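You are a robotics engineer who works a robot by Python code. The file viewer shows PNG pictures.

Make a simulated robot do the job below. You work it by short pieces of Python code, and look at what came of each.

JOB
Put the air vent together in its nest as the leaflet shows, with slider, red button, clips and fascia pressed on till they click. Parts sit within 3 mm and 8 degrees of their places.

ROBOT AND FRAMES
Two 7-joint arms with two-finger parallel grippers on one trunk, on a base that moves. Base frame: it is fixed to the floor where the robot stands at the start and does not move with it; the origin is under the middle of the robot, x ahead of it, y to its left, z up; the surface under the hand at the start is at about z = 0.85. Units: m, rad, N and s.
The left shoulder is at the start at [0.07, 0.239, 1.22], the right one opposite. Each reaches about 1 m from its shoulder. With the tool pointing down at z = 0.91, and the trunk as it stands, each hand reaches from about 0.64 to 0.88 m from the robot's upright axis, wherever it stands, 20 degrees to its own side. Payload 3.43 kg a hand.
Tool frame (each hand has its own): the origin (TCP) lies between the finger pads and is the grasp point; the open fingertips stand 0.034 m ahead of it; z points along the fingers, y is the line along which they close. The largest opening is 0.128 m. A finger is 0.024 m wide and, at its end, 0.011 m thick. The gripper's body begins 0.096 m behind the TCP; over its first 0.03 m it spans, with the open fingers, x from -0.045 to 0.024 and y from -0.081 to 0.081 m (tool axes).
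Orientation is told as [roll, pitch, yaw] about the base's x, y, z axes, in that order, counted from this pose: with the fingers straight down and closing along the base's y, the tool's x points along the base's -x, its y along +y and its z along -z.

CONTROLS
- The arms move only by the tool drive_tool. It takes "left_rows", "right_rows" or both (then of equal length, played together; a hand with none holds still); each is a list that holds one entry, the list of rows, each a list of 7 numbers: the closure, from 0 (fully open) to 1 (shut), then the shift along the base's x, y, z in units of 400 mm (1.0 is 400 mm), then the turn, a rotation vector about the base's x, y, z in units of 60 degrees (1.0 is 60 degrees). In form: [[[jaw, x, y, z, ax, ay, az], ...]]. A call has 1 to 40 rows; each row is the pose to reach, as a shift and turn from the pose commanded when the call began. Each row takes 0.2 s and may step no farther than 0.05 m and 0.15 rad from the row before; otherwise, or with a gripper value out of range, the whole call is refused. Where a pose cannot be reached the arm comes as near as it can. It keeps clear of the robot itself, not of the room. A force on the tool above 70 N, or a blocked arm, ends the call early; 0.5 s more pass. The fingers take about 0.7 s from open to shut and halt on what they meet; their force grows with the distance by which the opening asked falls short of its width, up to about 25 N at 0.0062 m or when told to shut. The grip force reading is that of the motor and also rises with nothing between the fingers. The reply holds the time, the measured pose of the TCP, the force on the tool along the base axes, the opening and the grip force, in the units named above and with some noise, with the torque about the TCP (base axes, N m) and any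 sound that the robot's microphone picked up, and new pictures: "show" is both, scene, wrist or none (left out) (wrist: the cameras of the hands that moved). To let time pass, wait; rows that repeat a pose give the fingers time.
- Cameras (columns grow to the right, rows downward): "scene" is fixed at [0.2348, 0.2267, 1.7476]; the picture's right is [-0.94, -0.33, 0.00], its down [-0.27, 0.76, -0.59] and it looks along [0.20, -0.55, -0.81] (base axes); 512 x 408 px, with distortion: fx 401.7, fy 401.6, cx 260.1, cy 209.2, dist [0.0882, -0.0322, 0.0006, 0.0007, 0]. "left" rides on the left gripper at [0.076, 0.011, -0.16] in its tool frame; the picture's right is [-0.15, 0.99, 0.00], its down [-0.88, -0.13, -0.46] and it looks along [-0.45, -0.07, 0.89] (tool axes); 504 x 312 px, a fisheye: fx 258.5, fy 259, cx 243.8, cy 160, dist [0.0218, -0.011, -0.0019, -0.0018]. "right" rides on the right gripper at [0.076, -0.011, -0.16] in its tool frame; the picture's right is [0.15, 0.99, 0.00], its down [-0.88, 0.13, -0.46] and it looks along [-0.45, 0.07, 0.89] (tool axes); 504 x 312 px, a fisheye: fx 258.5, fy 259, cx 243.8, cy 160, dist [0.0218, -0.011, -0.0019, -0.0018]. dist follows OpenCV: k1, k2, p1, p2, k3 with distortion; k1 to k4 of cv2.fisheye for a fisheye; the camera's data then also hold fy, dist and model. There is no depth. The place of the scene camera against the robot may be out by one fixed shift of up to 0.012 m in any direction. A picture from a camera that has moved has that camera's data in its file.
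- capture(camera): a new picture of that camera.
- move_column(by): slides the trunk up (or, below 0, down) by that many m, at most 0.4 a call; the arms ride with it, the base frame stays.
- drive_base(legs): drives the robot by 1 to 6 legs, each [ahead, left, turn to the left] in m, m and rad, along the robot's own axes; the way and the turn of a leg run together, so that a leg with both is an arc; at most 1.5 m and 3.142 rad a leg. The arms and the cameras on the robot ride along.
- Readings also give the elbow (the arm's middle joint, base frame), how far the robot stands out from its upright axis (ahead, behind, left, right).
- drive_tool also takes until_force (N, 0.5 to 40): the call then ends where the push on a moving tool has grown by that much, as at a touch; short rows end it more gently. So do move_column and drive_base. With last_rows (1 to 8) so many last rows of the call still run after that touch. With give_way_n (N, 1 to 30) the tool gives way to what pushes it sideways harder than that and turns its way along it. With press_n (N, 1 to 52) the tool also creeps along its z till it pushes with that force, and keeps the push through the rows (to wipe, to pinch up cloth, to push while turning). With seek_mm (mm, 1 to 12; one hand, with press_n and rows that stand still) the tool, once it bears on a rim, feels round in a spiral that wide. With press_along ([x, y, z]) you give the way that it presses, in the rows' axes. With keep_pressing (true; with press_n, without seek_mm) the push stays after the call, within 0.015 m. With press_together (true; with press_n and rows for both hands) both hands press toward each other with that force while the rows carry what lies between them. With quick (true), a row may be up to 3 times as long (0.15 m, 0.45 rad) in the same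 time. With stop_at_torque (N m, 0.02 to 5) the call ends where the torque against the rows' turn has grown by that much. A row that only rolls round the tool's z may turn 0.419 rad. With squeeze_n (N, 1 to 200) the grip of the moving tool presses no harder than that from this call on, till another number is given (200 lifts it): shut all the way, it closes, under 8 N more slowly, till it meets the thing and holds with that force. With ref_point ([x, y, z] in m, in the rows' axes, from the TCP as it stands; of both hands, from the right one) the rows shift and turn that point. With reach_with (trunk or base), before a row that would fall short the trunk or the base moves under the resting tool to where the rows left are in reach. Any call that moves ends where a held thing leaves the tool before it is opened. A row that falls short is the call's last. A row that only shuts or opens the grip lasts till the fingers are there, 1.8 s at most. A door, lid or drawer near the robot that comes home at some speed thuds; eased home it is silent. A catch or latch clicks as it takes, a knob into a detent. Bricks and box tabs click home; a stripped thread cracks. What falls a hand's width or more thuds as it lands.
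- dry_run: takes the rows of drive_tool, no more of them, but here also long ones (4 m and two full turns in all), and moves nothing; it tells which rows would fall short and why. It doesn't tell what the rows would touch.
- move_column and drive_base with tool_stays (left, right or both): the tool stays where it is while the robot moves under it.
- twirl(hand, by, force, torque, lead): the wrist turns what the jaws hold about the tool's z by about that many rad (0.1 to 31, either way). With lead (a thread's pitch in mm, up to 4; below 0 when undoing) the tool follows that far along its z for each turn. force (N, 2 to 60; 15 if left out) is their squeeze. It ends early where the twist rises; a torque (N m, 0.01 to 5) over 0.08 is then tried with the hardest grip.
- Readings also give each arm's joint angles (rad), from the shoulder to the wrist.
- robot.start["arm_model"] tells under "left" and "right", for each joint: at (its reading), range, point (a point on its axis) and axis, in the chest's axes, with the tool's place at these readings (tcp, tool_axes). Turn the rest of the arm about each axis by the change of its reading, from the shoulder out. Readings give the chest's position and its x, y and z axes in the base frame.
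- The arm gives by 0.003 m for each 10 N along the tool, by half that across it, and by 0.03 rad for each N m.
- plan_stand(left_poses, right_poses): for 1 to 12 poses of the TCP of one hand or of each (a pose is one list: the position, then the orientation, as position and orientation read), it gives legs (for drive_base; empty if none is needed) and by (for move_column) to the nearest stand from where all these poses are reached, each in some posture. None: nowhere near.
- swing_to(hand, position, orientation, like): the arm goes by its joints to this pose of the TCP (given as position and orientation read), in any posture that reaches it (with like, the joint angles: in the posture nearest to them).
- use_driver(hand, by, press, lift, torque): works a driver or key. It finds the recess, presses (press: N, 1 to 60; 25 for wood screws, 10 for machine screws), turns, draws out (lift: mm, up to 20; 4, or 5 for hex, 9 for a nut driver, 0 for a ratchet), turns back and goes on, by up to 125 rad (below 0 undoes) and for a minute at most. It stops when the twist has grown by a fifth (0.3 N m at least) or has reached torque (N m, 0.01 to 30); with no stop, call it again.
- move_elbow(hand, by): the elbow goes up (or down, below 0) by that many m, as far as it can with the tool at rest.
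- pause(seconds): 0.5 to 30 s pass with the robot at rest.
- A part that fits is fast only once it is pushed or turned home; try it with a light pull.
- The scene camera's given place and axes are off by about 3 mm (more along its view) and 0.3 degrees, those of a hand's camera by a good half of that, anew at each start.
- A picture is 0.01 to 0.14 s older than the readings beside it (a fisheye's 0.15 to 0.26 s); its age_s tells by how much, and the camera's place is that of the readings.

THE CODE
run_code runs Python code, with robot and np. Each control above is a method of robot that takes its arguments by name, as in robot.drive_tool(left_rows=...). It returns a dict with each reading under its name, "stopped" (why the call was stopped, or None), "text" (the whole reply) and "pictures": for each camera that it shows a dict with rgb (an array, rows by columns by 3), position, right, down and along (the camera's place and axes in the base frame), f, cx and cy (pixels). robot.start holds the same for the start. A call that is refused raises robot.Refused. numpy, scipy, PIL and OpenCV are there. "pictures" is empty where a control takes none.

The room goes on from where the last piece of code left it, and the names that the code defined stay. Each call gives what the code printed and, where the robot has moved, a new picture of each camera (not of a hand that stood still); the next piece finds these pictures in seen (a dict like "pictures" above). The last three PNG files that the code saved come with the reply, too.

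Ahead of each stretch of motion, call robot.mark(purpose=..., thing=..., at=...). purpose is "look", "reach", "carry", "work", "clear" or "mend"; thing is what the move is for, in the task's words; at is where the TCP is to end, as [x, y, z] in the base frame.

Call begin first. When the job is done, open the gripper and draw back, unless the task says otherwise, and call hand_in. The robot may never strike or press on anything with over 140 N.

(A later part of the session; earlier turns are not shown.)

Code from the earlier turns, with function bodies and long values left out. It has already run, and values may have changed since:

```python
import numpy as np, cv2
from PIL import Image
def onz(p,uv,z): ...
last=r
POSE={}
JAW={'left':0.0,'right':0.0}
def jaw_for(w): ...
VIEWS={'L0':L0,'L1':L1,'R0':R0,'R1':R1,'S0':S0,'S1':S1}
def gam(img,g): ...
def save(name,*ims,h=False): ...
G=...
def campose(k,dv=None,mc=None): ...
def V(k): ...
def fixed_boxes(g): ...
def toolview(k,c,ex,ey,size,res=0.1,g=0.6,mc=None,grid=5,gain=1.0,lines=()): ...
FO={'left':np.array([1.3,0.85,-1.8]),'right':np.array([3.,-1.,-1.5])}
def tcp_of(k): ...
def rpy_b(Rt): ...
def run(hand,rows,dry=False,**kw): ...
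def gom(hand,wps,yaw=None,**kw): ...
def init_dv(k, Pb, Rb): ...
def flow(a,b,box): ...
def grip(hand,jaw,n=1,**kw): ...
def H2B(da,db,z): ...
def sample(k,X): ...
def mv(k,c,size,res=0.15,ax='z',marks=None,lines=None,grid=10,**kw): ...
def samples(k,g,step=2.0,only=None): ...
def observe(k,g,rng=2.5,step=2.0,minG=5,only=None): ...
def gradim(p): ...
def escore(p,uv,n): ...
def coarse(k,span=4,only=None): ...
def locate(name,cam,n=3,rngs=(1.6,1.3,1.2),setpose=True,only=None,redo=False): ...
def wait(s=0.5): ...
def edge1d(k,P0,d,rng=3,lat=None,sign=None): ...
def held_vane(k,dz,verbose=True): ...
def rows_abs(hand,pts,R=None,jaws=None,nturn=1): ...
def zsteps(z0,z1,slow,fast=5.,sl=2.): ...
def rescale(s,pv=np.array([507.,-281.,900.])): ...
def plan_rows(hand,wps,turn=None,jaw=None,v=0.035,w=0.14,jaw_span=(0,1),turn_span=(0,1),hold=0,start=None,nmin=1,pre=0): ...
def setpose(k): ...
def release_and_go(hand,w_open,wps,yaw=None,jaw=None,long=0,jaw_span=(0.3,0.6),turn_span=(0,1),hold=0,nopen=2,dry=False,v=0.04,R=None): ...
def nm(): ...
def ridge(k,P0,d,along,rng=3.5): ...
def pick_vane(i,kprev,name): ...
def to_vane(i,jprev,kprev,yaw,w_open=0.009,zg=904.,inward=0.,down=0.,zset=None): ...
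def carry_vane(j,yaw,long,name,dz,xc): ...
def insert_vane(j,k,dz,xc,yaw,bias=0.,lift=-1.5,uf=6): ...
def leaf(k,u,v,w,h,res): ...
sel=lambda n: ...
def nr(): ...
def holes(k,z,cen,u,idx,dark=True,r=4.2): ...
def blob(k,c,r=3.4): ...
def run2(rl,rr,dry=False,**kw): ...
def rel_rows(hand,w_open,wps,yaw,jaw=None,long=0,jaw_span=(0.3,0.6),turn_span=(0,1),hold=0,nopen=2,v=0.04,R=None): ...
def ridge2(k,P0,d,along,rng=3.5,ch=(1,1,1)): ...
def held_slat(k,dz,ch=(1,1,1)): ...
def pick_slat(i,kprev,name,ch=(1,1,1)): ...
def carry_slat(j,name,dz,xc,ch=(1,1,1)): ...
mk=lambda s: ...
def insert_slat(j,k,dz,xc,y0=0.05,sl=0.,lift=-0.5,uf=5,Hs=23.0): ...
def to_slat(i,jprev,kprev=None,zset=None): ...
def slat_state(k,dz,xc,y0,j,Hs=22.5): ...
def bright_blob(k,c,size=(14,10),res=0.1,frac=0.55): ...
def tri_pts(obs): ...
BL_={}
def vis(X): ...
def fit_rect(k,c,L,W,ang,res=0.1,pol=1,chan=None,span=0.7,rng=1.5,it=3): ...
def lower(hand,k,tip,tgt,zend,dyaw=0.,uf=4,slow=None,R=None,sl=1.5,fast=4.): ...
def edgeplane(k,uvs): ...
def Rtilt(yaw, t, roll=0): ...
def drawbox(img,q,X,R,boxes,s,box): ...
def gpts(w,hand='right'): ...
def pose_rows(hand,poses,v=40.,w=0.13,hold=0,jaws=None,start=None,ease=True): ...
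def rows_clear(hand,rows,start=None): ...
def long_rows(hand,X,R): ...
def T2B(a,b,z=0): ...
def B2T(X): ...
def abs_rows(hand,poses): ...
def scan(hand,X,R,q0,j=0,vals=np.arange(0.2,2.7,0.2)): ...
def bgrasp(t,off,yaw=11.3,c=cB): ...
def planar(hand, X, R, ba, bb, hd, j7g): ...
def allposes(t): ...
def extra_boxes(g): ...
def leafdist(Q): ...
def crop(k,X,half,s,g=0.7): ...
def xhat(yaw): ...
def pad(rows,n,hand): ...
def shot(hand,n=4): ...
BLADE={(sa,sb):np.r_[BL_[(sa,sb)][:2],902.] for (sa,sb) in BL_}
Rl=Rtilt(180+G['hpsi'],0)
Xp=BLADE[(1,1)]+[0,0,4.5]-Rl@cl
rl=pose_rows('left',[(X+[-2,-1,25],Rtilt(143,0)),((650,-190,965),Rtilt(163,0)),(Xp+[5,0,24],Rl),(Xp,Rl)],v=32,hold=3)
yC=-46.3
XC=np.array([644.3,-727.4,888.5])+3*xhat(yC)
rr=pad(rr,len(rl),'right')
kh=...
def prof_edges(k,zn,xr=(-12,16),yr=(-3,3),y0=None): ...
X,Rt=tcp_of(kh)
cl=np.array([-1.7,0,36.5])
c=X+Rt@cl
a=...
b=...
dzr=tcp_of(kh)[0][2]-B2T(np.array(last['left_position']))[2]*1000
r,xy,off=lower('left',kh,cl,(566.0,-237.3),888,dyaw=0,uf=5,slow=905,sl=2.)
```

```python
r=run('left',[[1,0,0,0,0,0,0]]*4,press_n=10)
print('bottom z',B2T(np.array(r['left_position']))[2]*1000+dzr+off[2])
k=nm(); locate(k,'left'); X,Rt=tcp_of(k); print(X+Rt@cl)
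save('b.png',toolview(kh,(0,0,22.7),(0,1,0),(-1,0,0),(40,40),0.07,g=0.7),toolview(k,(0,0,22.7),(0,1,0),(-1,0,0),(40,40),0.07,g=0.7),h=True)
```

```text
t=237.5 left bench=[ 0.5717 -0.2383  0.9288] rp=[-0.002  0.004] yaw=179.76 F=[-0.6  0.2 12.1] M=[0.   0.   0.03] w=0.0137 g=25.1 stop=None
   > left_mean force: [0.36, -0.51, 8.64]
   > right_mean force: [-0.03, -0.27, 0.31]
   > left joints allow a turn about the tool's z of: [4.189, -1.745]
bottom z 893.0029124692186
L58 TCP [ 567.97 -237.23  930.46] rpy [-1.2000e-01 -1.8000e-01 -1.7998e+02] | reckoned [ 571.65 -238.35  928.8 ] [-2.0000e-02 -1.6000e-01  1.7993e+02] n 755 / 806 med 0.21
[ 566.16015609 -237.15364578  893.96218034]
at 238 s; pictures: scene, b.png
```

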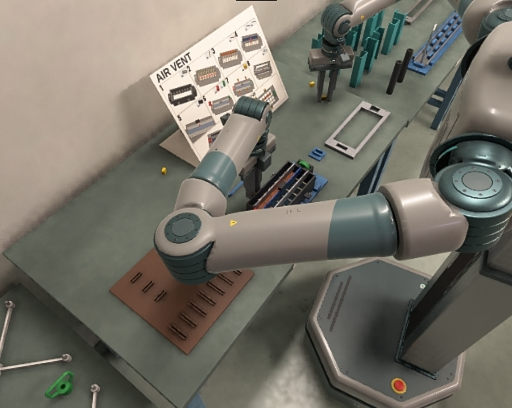

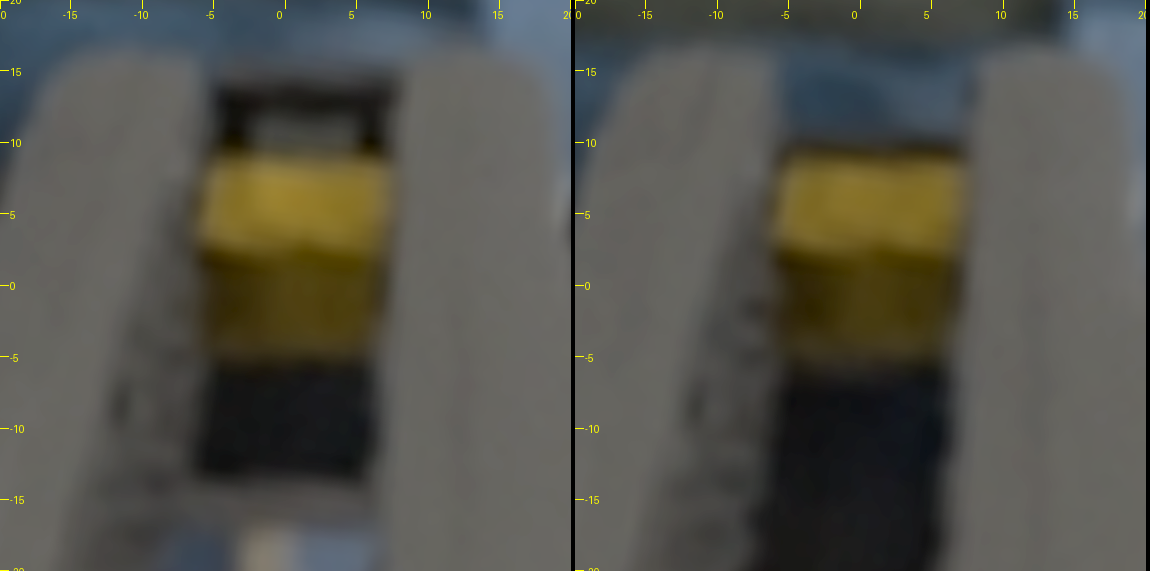

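```python
nA,CA_=edgeplane('R18',[(1205,515),(1280,585),(1350,648),(1450,735)])
nB,CB_=edgeplane('R11',[(1268,338),(1350,385),(1430,432),(1505,478)])
Image.fromarray(gam(VIEWS['L56']['rgb'],0.7).astype(np.uint8)).resize((1512,936),Image.LANCZOS).save('a.png')
for z in (852,950,1000,1050,1100):
    a_=741+(z-852)*np.tan(np.radians(30)); 
    print(z,[round(float(C[1]+((C[0]-a_)*n[0]+(C[2]-z)*n[2])/n[1]),1) for n,C in((nA,CA_),(nB,CB_))])
print([(B2T(onz(V(k),(u/3-.33,v/3-.33),0.853))*1000).round(1) for k,u,v in(('R18',1203,510),('R18',1415,546),('R11',1267,335),('R11',1473,410))])
```

```text
852 [-244.7, -244.3]
950 [-241.3, -248.8]
1000 [-239.5, -251.0]
1050 [-237.8, -253.3]
1100 [-236.0, -255.6]
[array([ 746.5, -243.5,  853. ]), array([ 930.2, -244.3,  853. ]), array([ 747.3, -243.4,  853. ]), array([ 935.3, -243.3,  853. ])]
at 238 s; pictures: a.png
```

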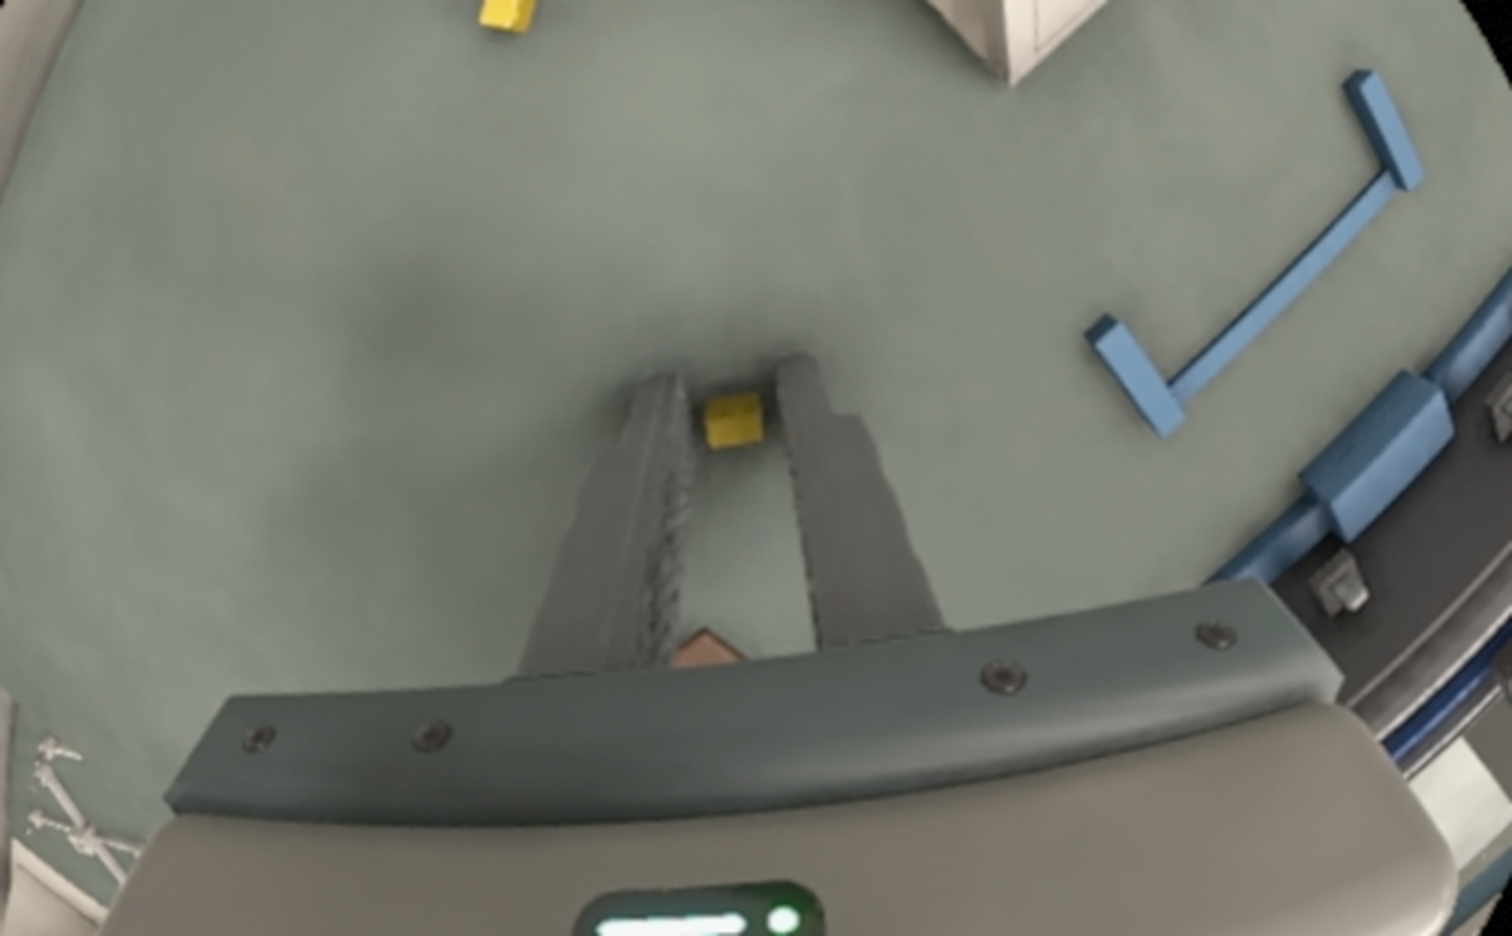

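```python
def leafdist(Q):
    p=Q[:,[0,2]]; d=np.full(len(Q),1e9)
    for A,B in(((741,853),(888,1106)),((746,853),(905,1106)),((742,853),(935,853))):
        A=np.array(A,float);B=np.array(B,float); e=B-A; t_=np.clip((p-A)@e/(e@e),0,1); d=np.minimum(d,np.linalg.norm(p-A-t_[:,None]*e,axis=1)-2)
    return np.hypot(np.maximum(d,0),np.maximum(0,np.maximum(-669-Q[:,1],Q[:,1]+243)))
def yhat(yaw): return np.array([-np.sin(np.radians(yaw)),np.cos(np.radians(yaw)),0])
def release_rows(hand,unload,w_open,poses,jaws,v=36,hold=3):
    j0=jaw_for(w_open); old=JAW[hand]; P0,R0_=POSE[hand]
    # after a press the commanded pose lies 'unload' mm below the real one
    POSE[hand]=(P0-np.array([0,0,unload/1000]),R0_)
    pre=[[old,0,0,unload/400,0,0,0],[j0,0,0,unload/400,0,0,0],[j0,0,0,unload/400,0,0,0]]
    JAW[hand]=j0; rows=pose_rows(hand,poses,v=v,jaws=jaws,hold=hold,start=(P0,R0_)); JAW[hand]=old
    for r_ in rows: r_[3]+=unload/400
    return pre+rows
X=B2T(POSE['left'][0])*1000; yB=205; XB=np.array([844.5,-175.3,888.5])+3*xhat(yB)-12*yhat(yB); print(XB)
P_save=POSE['left']
rl=release_rows('left',3.5,0.021,[(X+[2,0,22],Rtilt(180,0)),((690,-175,970),Rtilt(190,0)),((800,-140,945),Rtilt(201,0)),(XB+[-3,8,30],Rtilt(yB,0))],[jaw_for(0.021),jaw_for(0.03),jaw_for(0.048),jaw_for(0.05)])
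print(rows_clear('left',rl).T)
Xr=B2T(POSE['right'][0])*1000; cr=np.array([-3.,0,35.5]); Rr=Rtilt(G['hpsi'],0); Xp=BLADE[(-1,-1)]+[0,0,5]-Rr@cr; print(Xp)
JAW['right']=1.0
rr=[[1,0,0,0,0,0,0]]*4+pose_rows('right',[(Xr+[-3,4,28],Rtilt(-46,0)),((540,-570,970),Rtilt(-25,0)),((445,-385,982),Rtilt(-5,0)),(Xp+[-5,0,22],Rr),(Xp,Rr)],v=40,hold=3)
r=run2(rl,rr,dry=True)
if 'short' not in r['text']:
    robot.mark(purpose='carry',thing='clip',at=[float(x) for x in T2B(Xp[0],Xp[1],927)/1000])
    r=run2(rl,rr)
    kh=nr(); locate(kh,'right'); kB=shot('left')
    Image.fromarray(gam(VIEWS[kB]['rgb'],0.7).astype(np.uint8)).resize((1008,624),Image.LANCZOS).save('a.png')
    save('b.png',toolview(kh,(0,0,22),(0,1,0),(-1,0,0),(40,40),0.07,g=0.7),mv(kB,(844.5,-175.3,866),(40,40),0.07,'z',g=0.8,grid=5),h=True)
    print(fit_rect(kB,(844.5,-175.3,866),14,8,-65,chan=(1,0.5,-0.6),rng=2.5))
else: POSE['left']=P_save
```

```text
[ 842.14750422 -163.15645177  888.5       ]
[[165. 165. 165. 169. 146. 121.  97.  76.  62.  59.  49.  32.  20.  17.
   17.  17.  17.]
 [896. 896. 896. 921. 930. 934. 935. 936. 932. 924. 914. 900. 889. 895.
  895. 895. 895.]
 [671. 671. 671. 674. 705. 736. 768. 801. 834. 867. 899. 926. 940. 945.
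  945. 945. 945.]]
[ 444.84831362 -325.85936763  942.5       ]
22 rows; every row is in reach
t=243.0 left bench=[ 0.8429 -0.156   0.9272] rp=[-0.005 -0.001] yaw=-155.13 F=[-0.5 -0.4 -0.3] M=[-0.02  0.    0.01] w=0.0496 g=0.1 stop=None
   > left_mean force: [-0.11, -0.23, -0.13]
   > right_mean force: [0.02, -0.12, -0.06]
   > left joints allow a turn about the tool's z of: [3.84, -2.094]
   > right joints allow a turn about the tool's z of: [3.84, -2.094]
t=243.0 right bench=[ 0.446  -0.3294  0.9398] rp=[ 0.001 -0.001] yaw=-1.01 F=[ 1.2 -0.7  0.3] M=[ 0.    0.03 -0.02] w=0.0136 g=25.4 stop=None
   > left_mean force: [-0.11, -0.23, -0.13]
   > right_mean force: [0.02, -0.12, -0.06]
   > left joints allow a turn about the tool's z of: [3.84, -2.094]
   > right joints allow a turn about the tool's z of: [3.84, -2.094]
R29 TCP [ 443.87 -327.05  940.8 ] rpy [-0.1  -0.32 -1.02] | reckoned [ 444.85 -325.86  942.5 ] [-0.    0.   -0.27] n 693 / 703 med 0.18
(array([ 845.20469906, -175.67614379,  866.        ]), np.float64(12.259727209672063), np.float64(7.919423664984706), np.float64(-65.42549694888874))
at 243 s; pictures: scene, right, left, a.png, b.png
```

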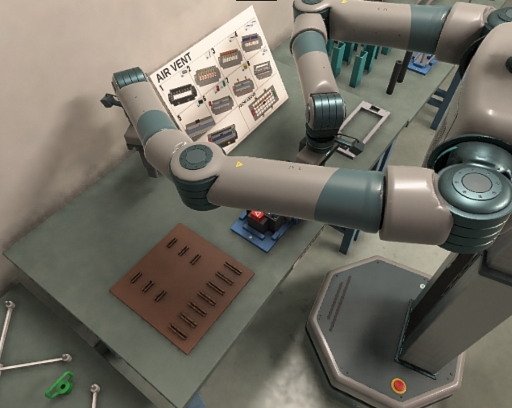

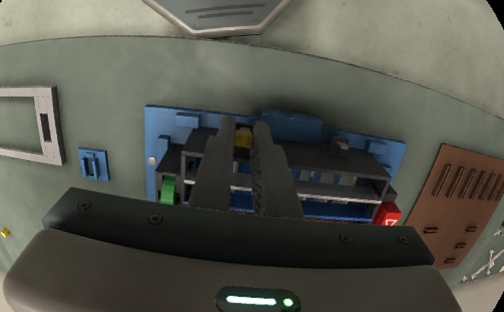

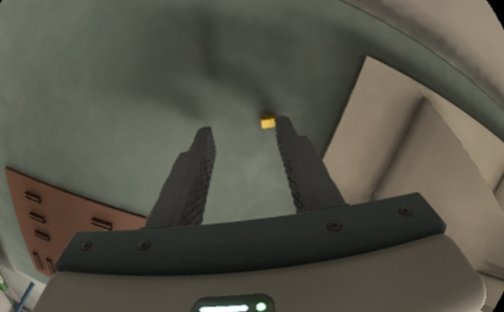

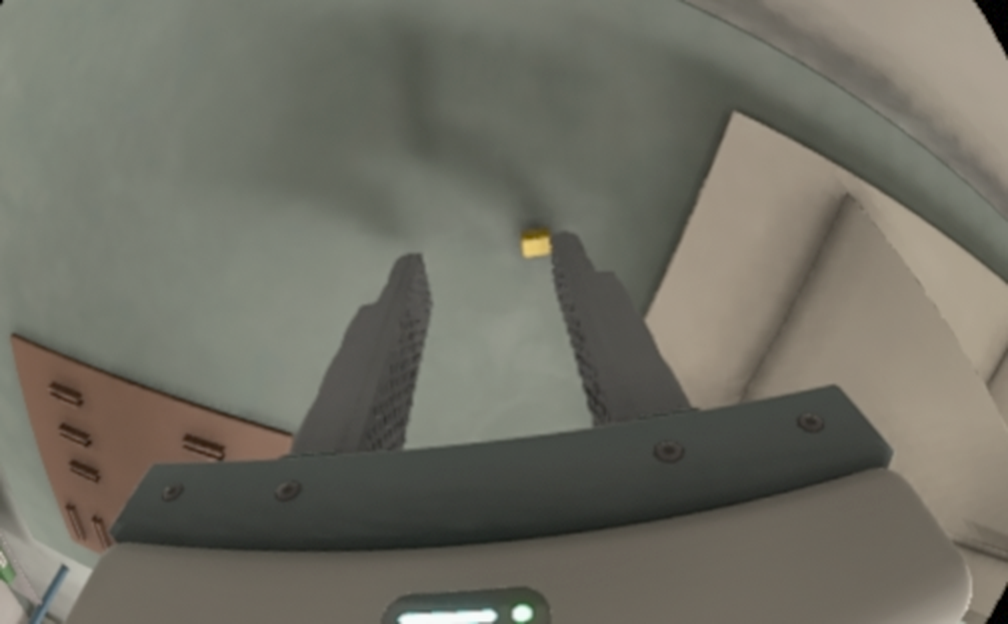

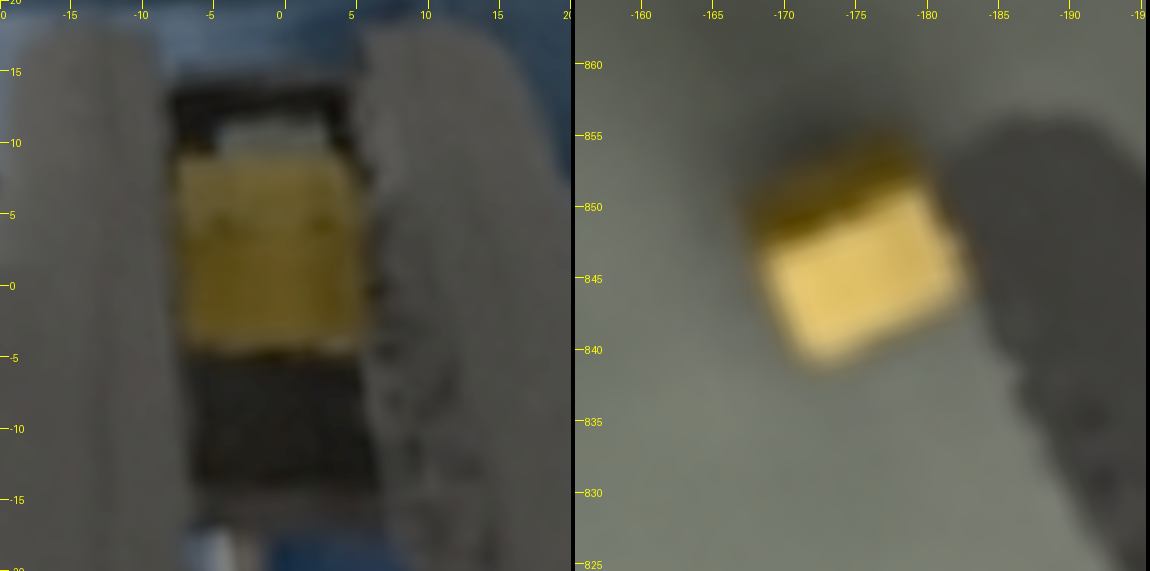

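```python
def release_rows(hand,unload,w_open,poses,jaws,v=36,hold=3):
    j0=jaw_for(w_open); old=JAW[hand]; P0,R0_=POSE[hand]
    POSE[hand]=(P0-np.array([0,0,unload/1000]),R0_)
    pre=[[old,0,0,unload/400,0,0,0],[j0,0,0,unload/400,0,0,0],[j0,0,0,unload/400,0,0,0]]
    JAW[hand]=j0; rows=pose_rows(hand,poses,v=v,jaws=jaws,hold=hold,start=(P0,R0_)); JAW[hand]=old
    return pre+[r_[:3]+[r_[3]+unload/400]+r_[4:] for r_ in rows]
X,Rt=tcp_of(kh); cr=np.array([-3.15,0,35.]); print(X+Rt@cr)
dzr=X[2]-B2T(np.array(last['right_position']))[2]*1000
robot.mark(purpose='work',thing='clip',at=[float(x) for x in T2B(444.4,-325.8,926)/1000])
r,xy,off=lower('right',kh,cr,(447.6,-325.75),887,dyaw=0.7,uf=7,slow=905,sl=2.)
print('bottom z',B2T(np.array(r['right_position']))[2]*1000+dzr+off[2])
```

```text
[ 447.22027345 -327.17005064  905.81589298]
shift [0.38 1.38] tip now [ 447.22 -327.17  905.82]
t=245.8 right bench=[ 0.4459 -0.3267  0.9263] rp=[-0.002  0.001] yaw=0.08 F=[-0.9 -1.  -1.3] M=[-0.04  0.03  0.01] w=0.0136 g=24.5 stop=stopped in row 11 (right hand): the force on the tool changed by as much as was asked; the commanded pose now lies on the row's line, as far along as the tool got
   > right joints allow a turn about the tool's z of: [4.014, -2.094]
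   > heard: snap
   > stopped in row 11 (right hand): the force on the tool changed by as much as was asked; the commanded pose now lies on the row's line, as far along as the tool got
bottom z 892.3158929767575
at 246 s; pictures: scene, right
```

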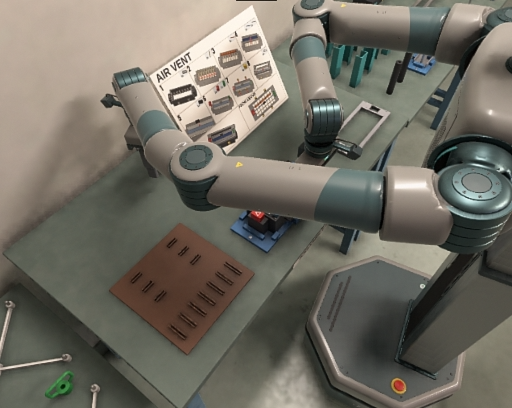

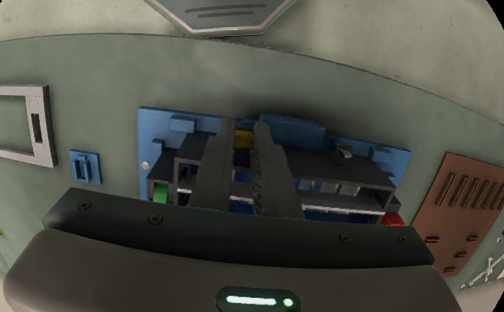

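```python
k=nr(); locate(k,'right'); X,Rt=tcp_of(k); print(X+Rt@cr)
print(fit_rect('R27',(715,-767,866),14,8,57,chan=(1,0.5,-0.6),rng=2.5))
yD=-33; XD=np.array([714.5,-766,920])+3*xhat(yD)
rr=release_rows('right',0,0.021,[(X+[-2,0,24],Rtilt(0,0)),((445,-385,982),Rtilt(-4,0)),((560,-580,975),Rtilt(-18,0)),((690,-740,945),Rtilt(-31,0)),(XD,Rtilt(yD,0))],[jaw_for(0.021),jaw_for(0.024),jaw_for(0.028),jaw_for(0.028),jaw_for(0.028)],v=40)[1:]
yB=204.6; XB=np.array([845.6,-176.5,888.5])+3*xhat(yB)-12*yhat(yB); print(XB)
rl=pose_rows('left',[(XB+[0,0.5,17],Rtilt(yB,0)),(XB,Rtilt(yB,0))],v=12,jaws=[jaw_for(0.05),jaw_for(0.048)],hold=3)
print(rows_clear('left',rl).T); print(rows_clear('right',rr).T)
rl=pad(rl,len(rr),'left')
r=run2(rl,rr,dry=True)
if 'short' not in r['text']:
    robot.mark(purpose='reach',thing='clips',at=[float(x) for x in T2B(*XB)/1000])
    r=run2(rl,rr)
    kB2=shot('left'); kD=shot('right')
    save('b.png',toolview(kB2,(0,5,20.7),(0,1,0),(-1,0,0),(60,40),0.08,g=0.7),toolview(kD,(0,0,54),(0,1,0),(-1,0,0),(40,40),0.08,g=0.8),h=True)
    print(fit_rect(kB2,(845.6,-176.5,866),14,8,-65,chan=(1,0.5,-0.6),rng=2)); print(fit_rect(kD,(714.5,-766,866),14,8,57,chan=(1,0.5,-0.6),rng=2.5))
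```

```text
R30 TCP [ 444.46 -325.54  926.52] rpy [-0.18  0.    0.11] | reckoned [ 445.88 -326.74  926.3 ] [-0.03 -0.1  -0.17] n 614 / 620 med 0.17
[ 447.61482868 -325.64972163  891.52311517]
(array([ 713.82506111, -764.2711165 ,  866.        ]), np.float64(14.215240186453602), np.float64(7.82222693533985), np.float64(53.01088543604963))
[ 843.33233882 -164.34032431  888.5       ]
[[ 12.   9.   8.   8.   8.   8.   8.]
 [885. 874. 863. 854. 854. 854. 854.]
 [947. 949. 949. 949. 949. 949. 949.]]
[[285. 285. 292. 296. 295. 284. 266. 244. 221. 199. 177. 155. 132. 108.
   84.  71.  72.  72.  72.  72.  72.  72.]
 [892. 892. 918. 941. 948. 948. 947. 946. 944. 943. 941. 938. 934. 930.
  923. 914. 902. 890. 886. 886. 886. 886.]
 [490. 490. 488. 490. 493. 504. 523. 545. 568. 592. 615. 638. 661. 686.
  712. 738. 757. 766. 769. 769. 769. 769.]]
22 rows; every row is in reach
t=251.4 left bench=[ 0.8472 -0.1643  0.8864] rp=[-0.008 -0.008] yaw=-155.76 F=[-0.1  0.3 -0.2] M=[0.   0.03 0.  ] w=0.0476 g=0.1 stop=None
   > left_mean force: [-0.07, -0.1, -0.15]
   > right_mean force: [0.03, -0.38, 0.02]
   > left joints allow a turn about the tool's z of: [3.84, -2.094]
   > right joints allow a turn about the tool's z of: [4.538, -1.222]
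t=251.4 right bench=[ 0.7147 -0.7658  0.9181] rp=[-0.003  0.001] yaw=-32.75 F=[-0.1 -0.3  0.4] M=[-0.01 -0.01  0.04] w=0.0276 g=0.0 stop=None
   > left_mean force: [-0.07, -0.1, -0.15]
   > right_mean force: [0.03, -0.38, 0.02]
   > left joints allow a turn about the tool's z of: [3.84, -2.094]
   > right joints allow a turn about the tool's z of: [4.538, -1.222]
(array([ 845.62578967, -175.78321072,  866.        ]), np.float64(13.48478272005687), np.float64(7.688621351678058), np.float64(-64.96093050857664))
(array([ 713.27525602, -765.48687873,  866.        ]), np.float64(13.784357109357003), np.float64(8.562596944978822), np.float64(59.62420754599387))
at 251 s; pictures: scene, right, left, b.png
```

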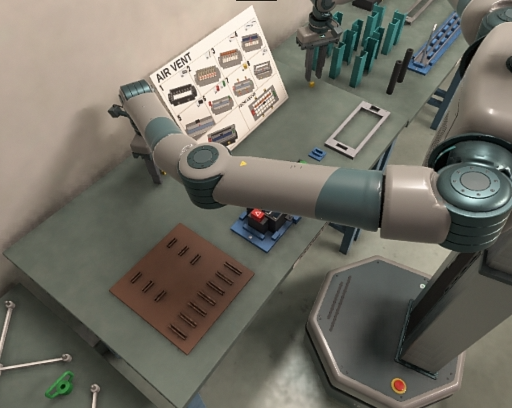

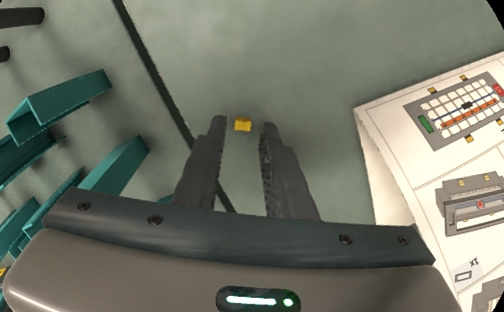

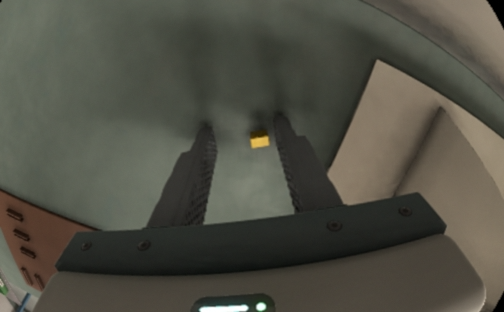

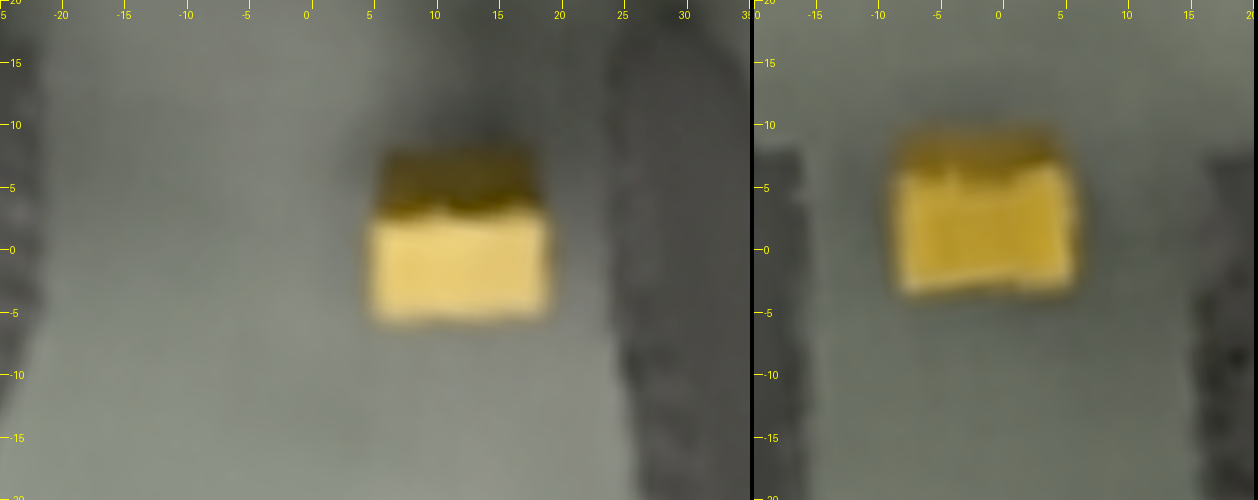

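```python
r=run('left',[[jaw_for(w),0,0,0,0,0,0] for w in(0.040,0.033,0.026,0.019,0.012)]+[[1,0,0,0,0,0,0]]*2)
kB3=shot('left')
print(fit_rect(kB3,(840.8,-165.5,866),14,8,-65,chan=(1,0.5,-0.6),rng=2))
save('b.png',toolview(kB3,(0,0,20.7),(0,1,0),(-1,0,0),(40,40),0.07,g=0.7))
```

```text
t=253.7 left bench=[ 0.8469 -0.1642  0.8865] rp=[-0.01  -0.002] yaw=-155.65 F=[-0.3 -0.2 -0.8] M=[ 0.01 -0.03  0.  ] w=0.0135 g=25.7 stop=None
   > left_mean force: [0.13, -0.1, 0.24]
   > right_mean force: [-0.05, 0.19, 0.05]
   > left joints allow a turn about the tool's z of: [3.84, -2.094]
(array([ 840.2242118, -165.6781522,  866.       ]), np.float64(13.096588163507114), np.float64(7.5082430361960615), np.float64(-61.817657724330694))
at 254 s; pictures: scene, left, b.png
```

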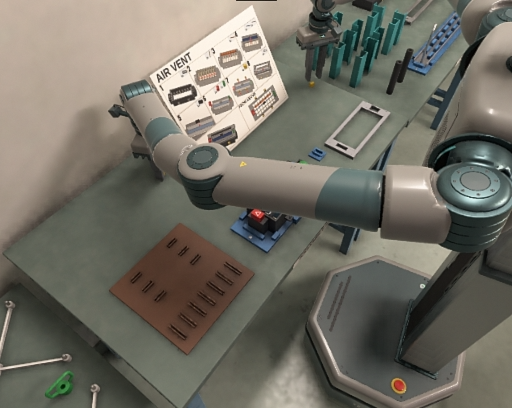

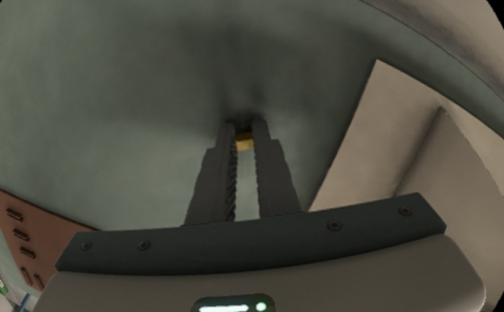

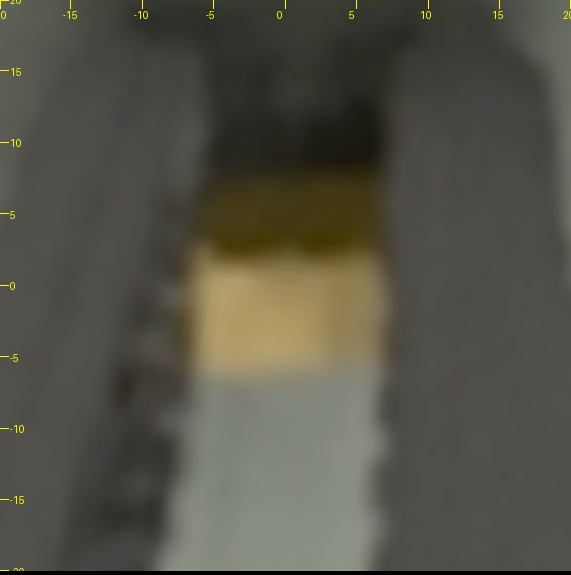

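```python
cl=np.array([-3.0,0,35.5]); Rl=Rtilt(180+G['hpsi'],0); Xp=BLADE[(1,-1)]+[0,0,5.5]-Rl@cl; print(Xp)
X=B2T(POSE['left'][0])*1000
rl=pose_rows('left',[(X+[-14,8,22],Rtilt(yB,0)),((740,-175,958),Rtilt(195,0)),((630,-285,972),Rtilt(184,0)),(Xp+[6,0,23],Rl),(Xp,Rl)],v=36,hold=3)
yD=-30.7; XD=np.array([713.3,-765.5,889.5])+3*xhat(yD)
rr=pose_rows('right',[(XD+[0,0,14],Rtilt(yD,0)),(XD,Rtilt(yD,0))],v=14,jaws=[jaw_for(0.026),jaw_for(0.024)],hold=3)
rr=pad(rr,len(rl),'right'); print(rows_clear('left',rl).T)
r=run2(rl,rr,dry=True)
if 'short' not in r['text']:
    robot.mark(purpose='carry',thing='clip',at=[float(x) for x in T2B(Xp[0],Xp[1],927)/1000])
    r=run2(rl,rr)
    kh=nm(); locate(kh,'left'); kD2=shot('right')
    X,Rt=tcp_of(kh); c=X+Rt@cl; B_=BLADE[(1,-1)]; print(c,B_)
    a=mv(kh,(B_[0],B_[1],890.6),(30,30),0.055,'z',g=0.6,grid=5,marks=[(B_[0]+1,B_[1]+s*4,890.6) for s in(1,-1)]+[c+np.array([4,s*7,0]) for s in(1,-1)]+[c+np.array([t_*4,s*7,14]) for s in(1,-1) for t_ in(1,-1)])
    save('b.png',a,toolview(kh,(0,0,20.7),(0,1,0),(-1,0,0),(30,40),0.07,g=0.7),toolview(kD2,(0,0,23),(0,1,0),(-1,0,0),(30,40),0.07,g=0.8),h=True)
    Image.fromarray(gam(VIEWS[kh]['rgb'],0.7).astype(np.uint8)).resize((1008,624),Image.LANCZOS).save('a.png')
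```

```text
[ 568.37894819 -327.13272166  943.        ]
[[ 16.  24.  34.  60.  60.  70.  88. 108. 130. 153. 172. 169. 168. 168.
  168. 168.]
 [874. 895. 912. 923. 929. 933. 936. 938. 938. 937. 932. 915. 909. 909.
  909. 909.]
 [937. 911. 883. 852. 822. 798. 776. 754. 728. 701. 676. 671. 670. 670.
  670. 670.]]
16 rows; every row is in reach
t=257.2 left bench=[ 0.57   -0.3275  0.9404] rp=[-0.004 -0.001] yaw=179.59 F=[-0.5 -0.5  0.5] M=[ 0.06 -0.01  0.  ] w=0.0135 g=24.9 stop=None
   > left_mean force: [0.08, 0.12, -0.05]
   > right_mean force: [0.17, -0.14, -0.15]
   > left joints allow a turn about the tool's z of: [4.363, -1.571]
   > right joints allow a turn about the tool's z of: [4.712, -1.222]
t=257.2 right bench=[ 0.712  -0.7657  0.8882] rp=[0. 0.] yaw=-30.68 F=[ 0.4  0.2 -0.3] M=[-0.02 -0.01  0.01] w=0.0243 g=0.0 stop=None
   > left_mean force: [0.08, 0.12, -0.05]
   > right_mean force: [0.17, -0.14, -0.15]
   > left joints allow a turn about the tool's z of: [4.363, -1.571]
   > right joints allow a turn about the tool's z of: [4.712, -1.222]
L62 TCP [ 567.93 -326.92  942.59] rpy [ -0.39  -0.49 179.71] | reckoned [ 568.38 -327.13  943.  ] [  0.     0.   179.73] n 735 / 858 med 0.27
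[ 564.62504053 -326.66036781  907.11478348] [ 565.37898266 -327.1183414   902.        ]
at 257 s; pictures: scene, right, left, b.png, a.png
```

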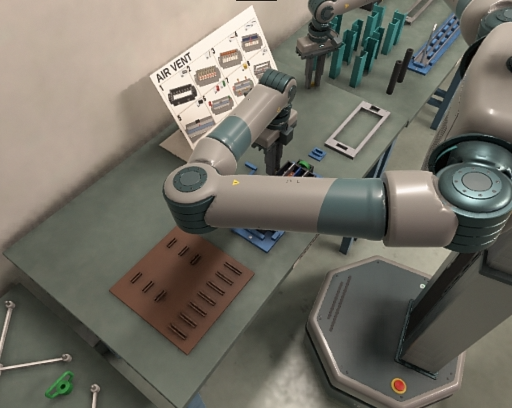

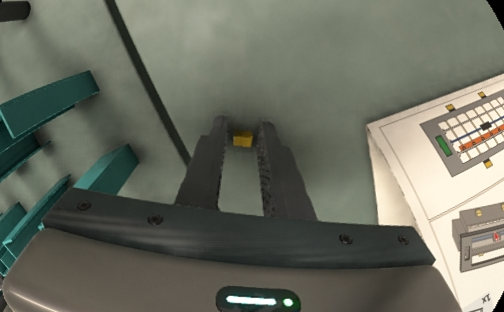

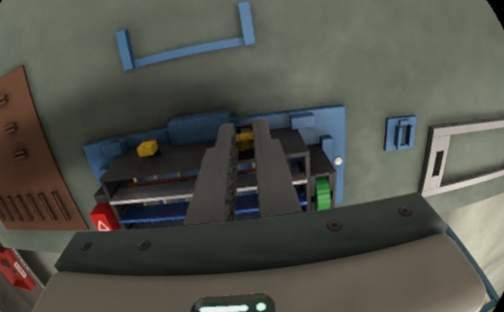

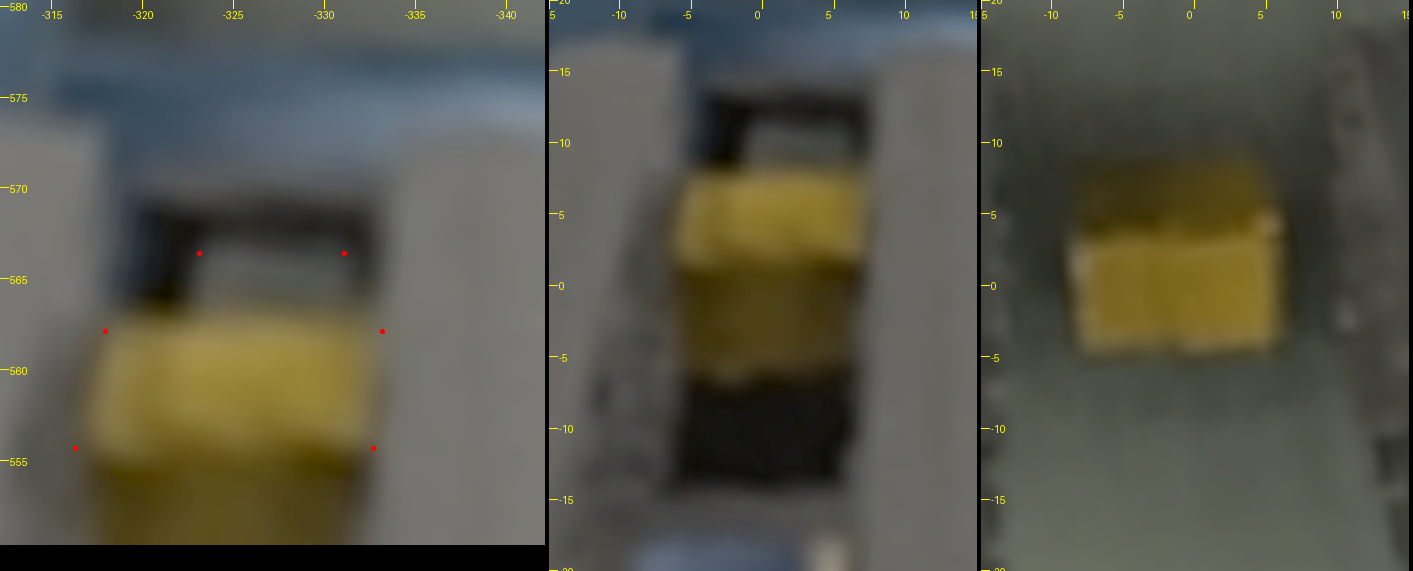

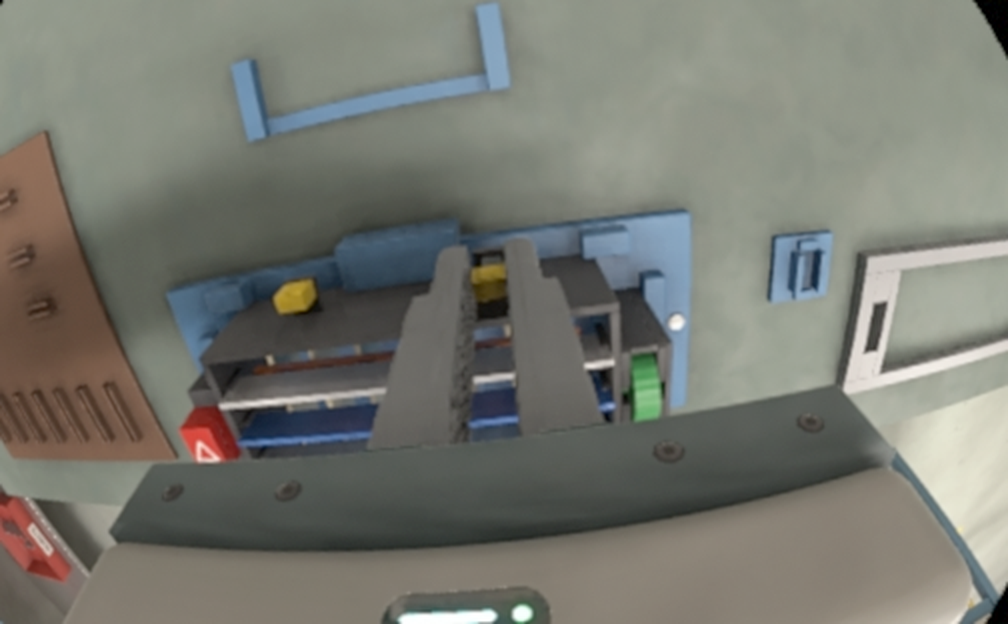

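```python
dzr=X[2]-B2T(np.array(last['left_position']))[2]*1000
robot.mark(purpose='work',thing='clip',at=[float(x) for x in T2B(568.5,-327.3,927)/1000])
r,xy,off=lower('left',kh,cl,(565.45,-327.35),887,dyaw=0,uf=7,slow=905,sl=2.)
print('bottom z',B2T(np.array(r['left_position']))[2]*1000+dzr+off[2])
k=nm(); locate(k,'left'); X,Rt=tcp_of(k); print(X+Rt@cl)
save('b.png',toolview(kh,(0,0,20.7),(0,1,0),(-1,0,0),(30,40),0.07,g=0.7),toolview(k,(0,0,20.7),(0,1,0),(-1,0,0),(30,40),0.07,g=0.7),h=True)
```

```text
shift [ 0.82 -0.69] tip now [ 564.63 -326.66  907.11]
t=260.2 left bench=[ 0.5701 -0.3279  0.9253] rp=[-0.004 -0.001] yaw=179.59 F=[-1.1  0.3 -0.3] M=[0.   0.05 0.06] w=0.0135 g=25.1 stop=stopped in row 11 (left hand): the force on the tool changed by as much as was asked; the commanded pose now lies on the row's line, as far along as the tool got
   > left joints allow a turn about the tool's z of: [4.363, -1.571]
   > heard: snap
   > stopped in row 11 (left hand): the force on the tool changed by as much as was asked; the commanded pose now lies on the row's line, as far along as the tool got
bottom z 892.0147834821908
L63 TCP [ 568.45 -327.7   927.29] rpy [ -0.47  -0.37 179.71] | reckoned [ 570.11 -327.86  925.3 ] [-1.2000e-01 -1.5000e-01  1.7971e+02] n 700 / 780 med 0.27
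[ 565.21491257 -327.38888651  891.80765545]
at 260 s; pictures: scene, left, b.png
```

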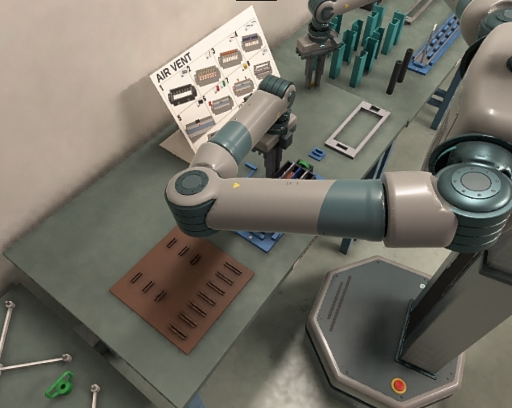

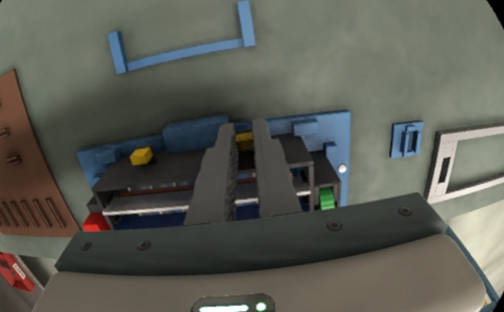

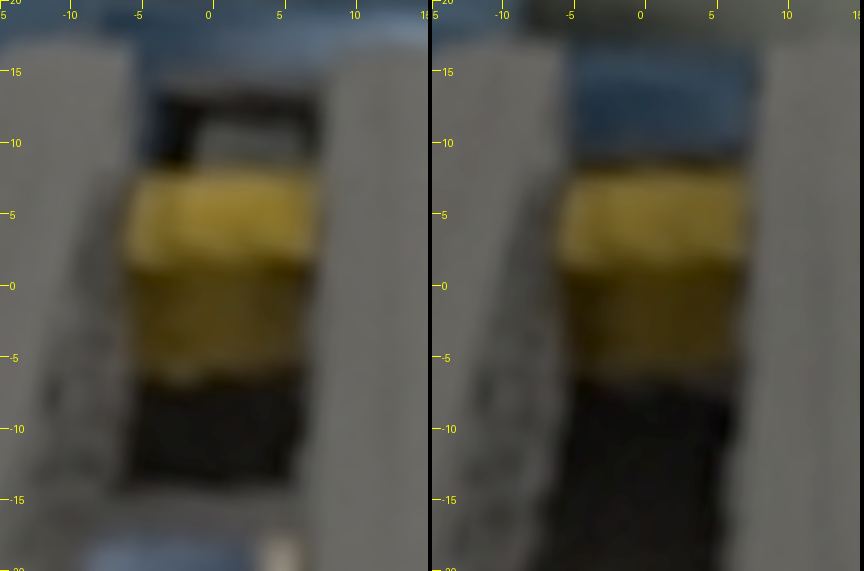

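```python
print(fit_rect(kD2,(713.3,-765.5,866),14,8,59.5,chan=(1,0.5,-0.6),rng=2))
rl=release_rows('left',0,0.021,[(X+[3,0,26],Rtilt(180,0)),((590,-270,985),Rtilt(180,0)),((595,-20,990),Rtilt(180,0))],[jaw_for(0.021),jaw_for(0.03),jaw_for(0.04)],v=38,hold=0)[1:]
Xr=B2T(POSE['right'][0])*1000; cr=np.array([-3.2,0,36.5]); Rr=Rtilt(G['hpsi'],0); Xp=BLADE[(-1,1)]+[0,0,5.5]-Rr@cr; print(Xp)
JAW['right']=1.0
rr=[[1,0,0,0,0,0,0]]*4+pose_rows('right',[(Xr+[-6,6,28],Rtilt(yD,0)),((570,-590,970),Rtilt(-18,0)),((445,-385,985),Rtilt(-4,0)),((438,-262,982),Rr),(Xp+[-4,0,20],Rr),(Xp,Rr)],v=42,hold=3)
r=run2(rl,rr,dry=True)
if 'short' not in r['text']:
    robot.mark(purpose='carry',thing='clip',at=[float(x) for x in T2B(Xp[0],Xp[1],928)/1000])
    r=run2(rl,rr)
    kh=nr(); locate(kh,'right')
    X,Rt=tcp_of(kh); c=X+Rt@cr; B_=BLADE[(-1,1)]; print(c,B_)
    a=mv(kh,(B_[0],B_[1],890.6),(30,30),0.055,'z',g=0.6,grid=5,marks=[(B_[0]-1,B_[1]+s*4,890.6) for s in(1,-1)]+[c+np.array([-4,s*7,0]) for s in(1,-1)]+[c+np.array([t_*4,s*7,14]) for s in(1,-1) for t_ in(1,-1)])
    save('b.png',a,toolview(kh,(0,0,23),(0,1,0),(-1,0,0),(30,40),0.07,g=0.7),toolview('R29',(0,0,22),(0,1,0),(-1,0,0),(30,40),0.07,g=0.7),h=True)
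```

```text
(array([ 713.99628947, -766.05062242,  866.        ]), np.float64(14.158242065422675), np.float64(7.7405167325178645), np.float64(57.55120096515249))
[ 445.13038296 -236.32307822  944.        ]
26 rows; every row is in reach
t=266.5 left bench=[ 0.5982 -0.0204  0.9868] rp=[0.    0.002] yaw=180.11 F=[ 0.5 -0.7 -0.7] M=[-0.01 -0.03  0.01] w=0.0385 g=0.0 stop=None
   > left_mean force: [-0.11, 0.07, 0.2]
   > right_mean force: [0.06, 0.32, 0.0]
   > left joints allow a turn about the tool's z of: [3.665, -2.269]
   > right joints allow a turn about the tool's z of: [4.014, -2.094]
t=266.5 right bench=[ 0.4475 -0.238   0.9425] rp=[0.002 0.001] yaw=-0.26 F=[-0.2  0.3  0.1] M=[-0.01  0.01  0.01] w=0.0137 g=24.6 stop=None
   > left_mean force: [-0.11, 0.07, 0.2]
   > right_mean force: [0.06, 0.32, 0.0]
   > left joints allow a turn about the tool's z of: [3.665, -2.269]
   > right joints allow a turn about the tool's z of: [4.014, -2.094]
R33 TCP [ 444.5  -236.33  942.69] rpy [-0.02 -0.18 -0.4 ] | reckoned [ 445.13 -236.32  944.  ] [-0.    0.   -0.27] n 643 / 647 med 0.17
[ 447.81453492 -236.36141764  906.19821589] [ 448.3303462  -236.33841715  902.        ]
at 267 s; pictures: scene, right, left, b.png
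```

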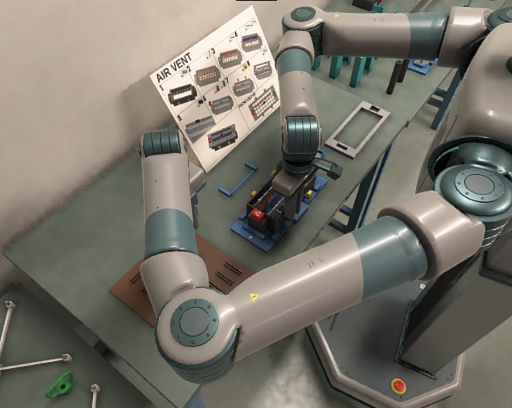

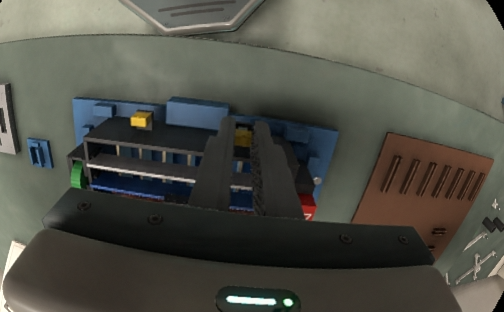

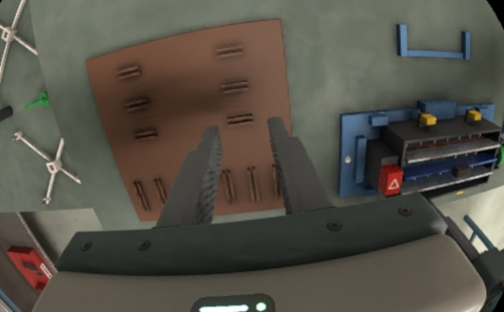

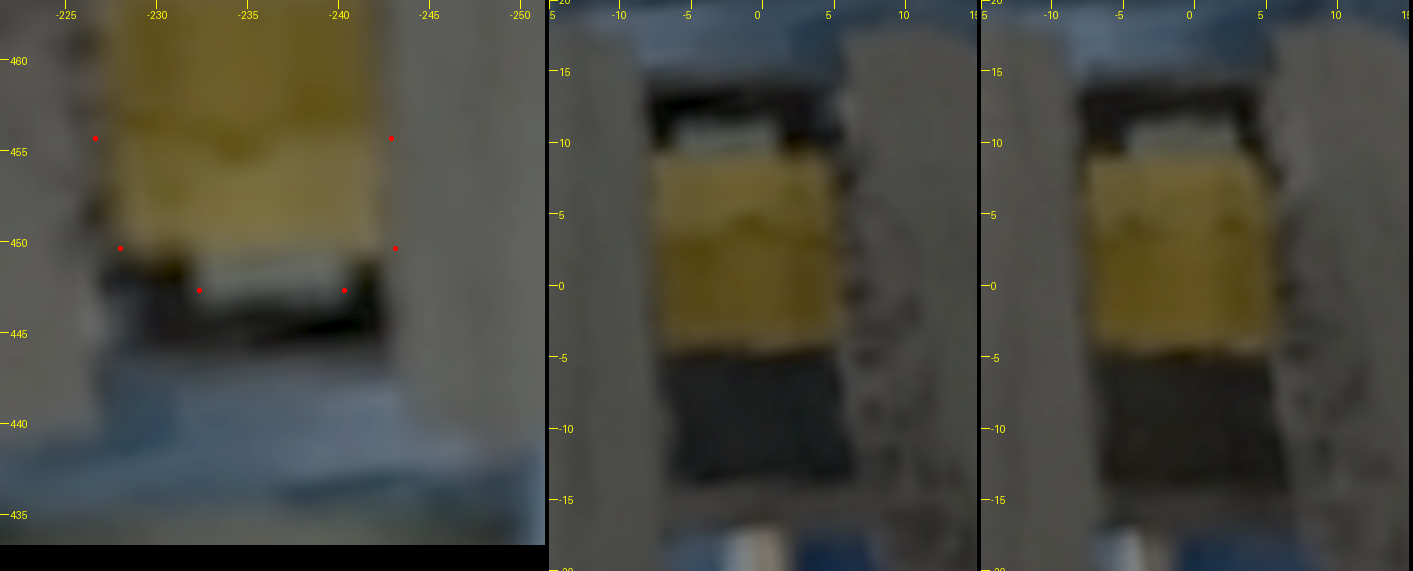

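```python
dzr=X[2]-B2T(np.array(last['right_position']))[2]*1000
robot.mark(purpose='work',thing='clip',at=[float(x) for x in T2B(445,-236.3,928)/1000])
r,xy,off=lower('right',kh,cr,(448.1,-236.4),887,dyaw=0,uf=7,slow=905,sl=2.)
print('bottom z',B2T(np.array(r['right_position']))[2]*1000+dzr+off[2])
k=nr(); locate(k,'right'); X,Rt=tcp_of(k); print(X+Rt@cr)
kL=nm(); locate(kL,'left')
Image.fromarray(gam(VIEWS[kL]['rgb'],0.7).astype(np.uint8)).resize((1512,936),Image.LANCZOS).save('a.png')
```

```text
shift [ 0.29 -0.04] tip now [ 447.81 -236.36  906.2 ]
t=269.2 right bench=[ 0.4464 -0.2376  0.9291] rp=[0.002 0.005] yaw=-0.38 F=[-1.7  1.1 -0.6] M=[0.05 0.05 0.  ] w=0.0137 g=25.1 stop=stopped in row 11 (right hand): the force on the tool changed by as much as was asked; the commanded pose now lies on the row's line, as far along as the tool got
   > right joints allow a turn about the tool's z of: [4.014, -2.094]
   > heard: snap
   > stopped in row 11 (right hand): the force on the tool changed by as much as was asked; the commanded pose now lies on the row's line, as far along as the tool got
bottom z 892.7982158875708
R34 TCP [ 444.92 -236.31  928.47] rpy [ 0.1  -0.1  -0.35] | reckoned [ 446.41 -237.64  929.1 ] [-0.01 -0.05 -0.37] n 595 / 602 med 0.18
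[ 448.18915479 -236.26763176  891.97569414]
L64 TCP [596.2  -20.97 989.3 ] rpy [-2.0000e-01 -1.2000e-01  1.7974e+02] | reckoned [595. -20. 990.] [  0.   0. 180.] n 776 / 841 med 0.26
at 269 s; pictures: scene, right, a.png
```

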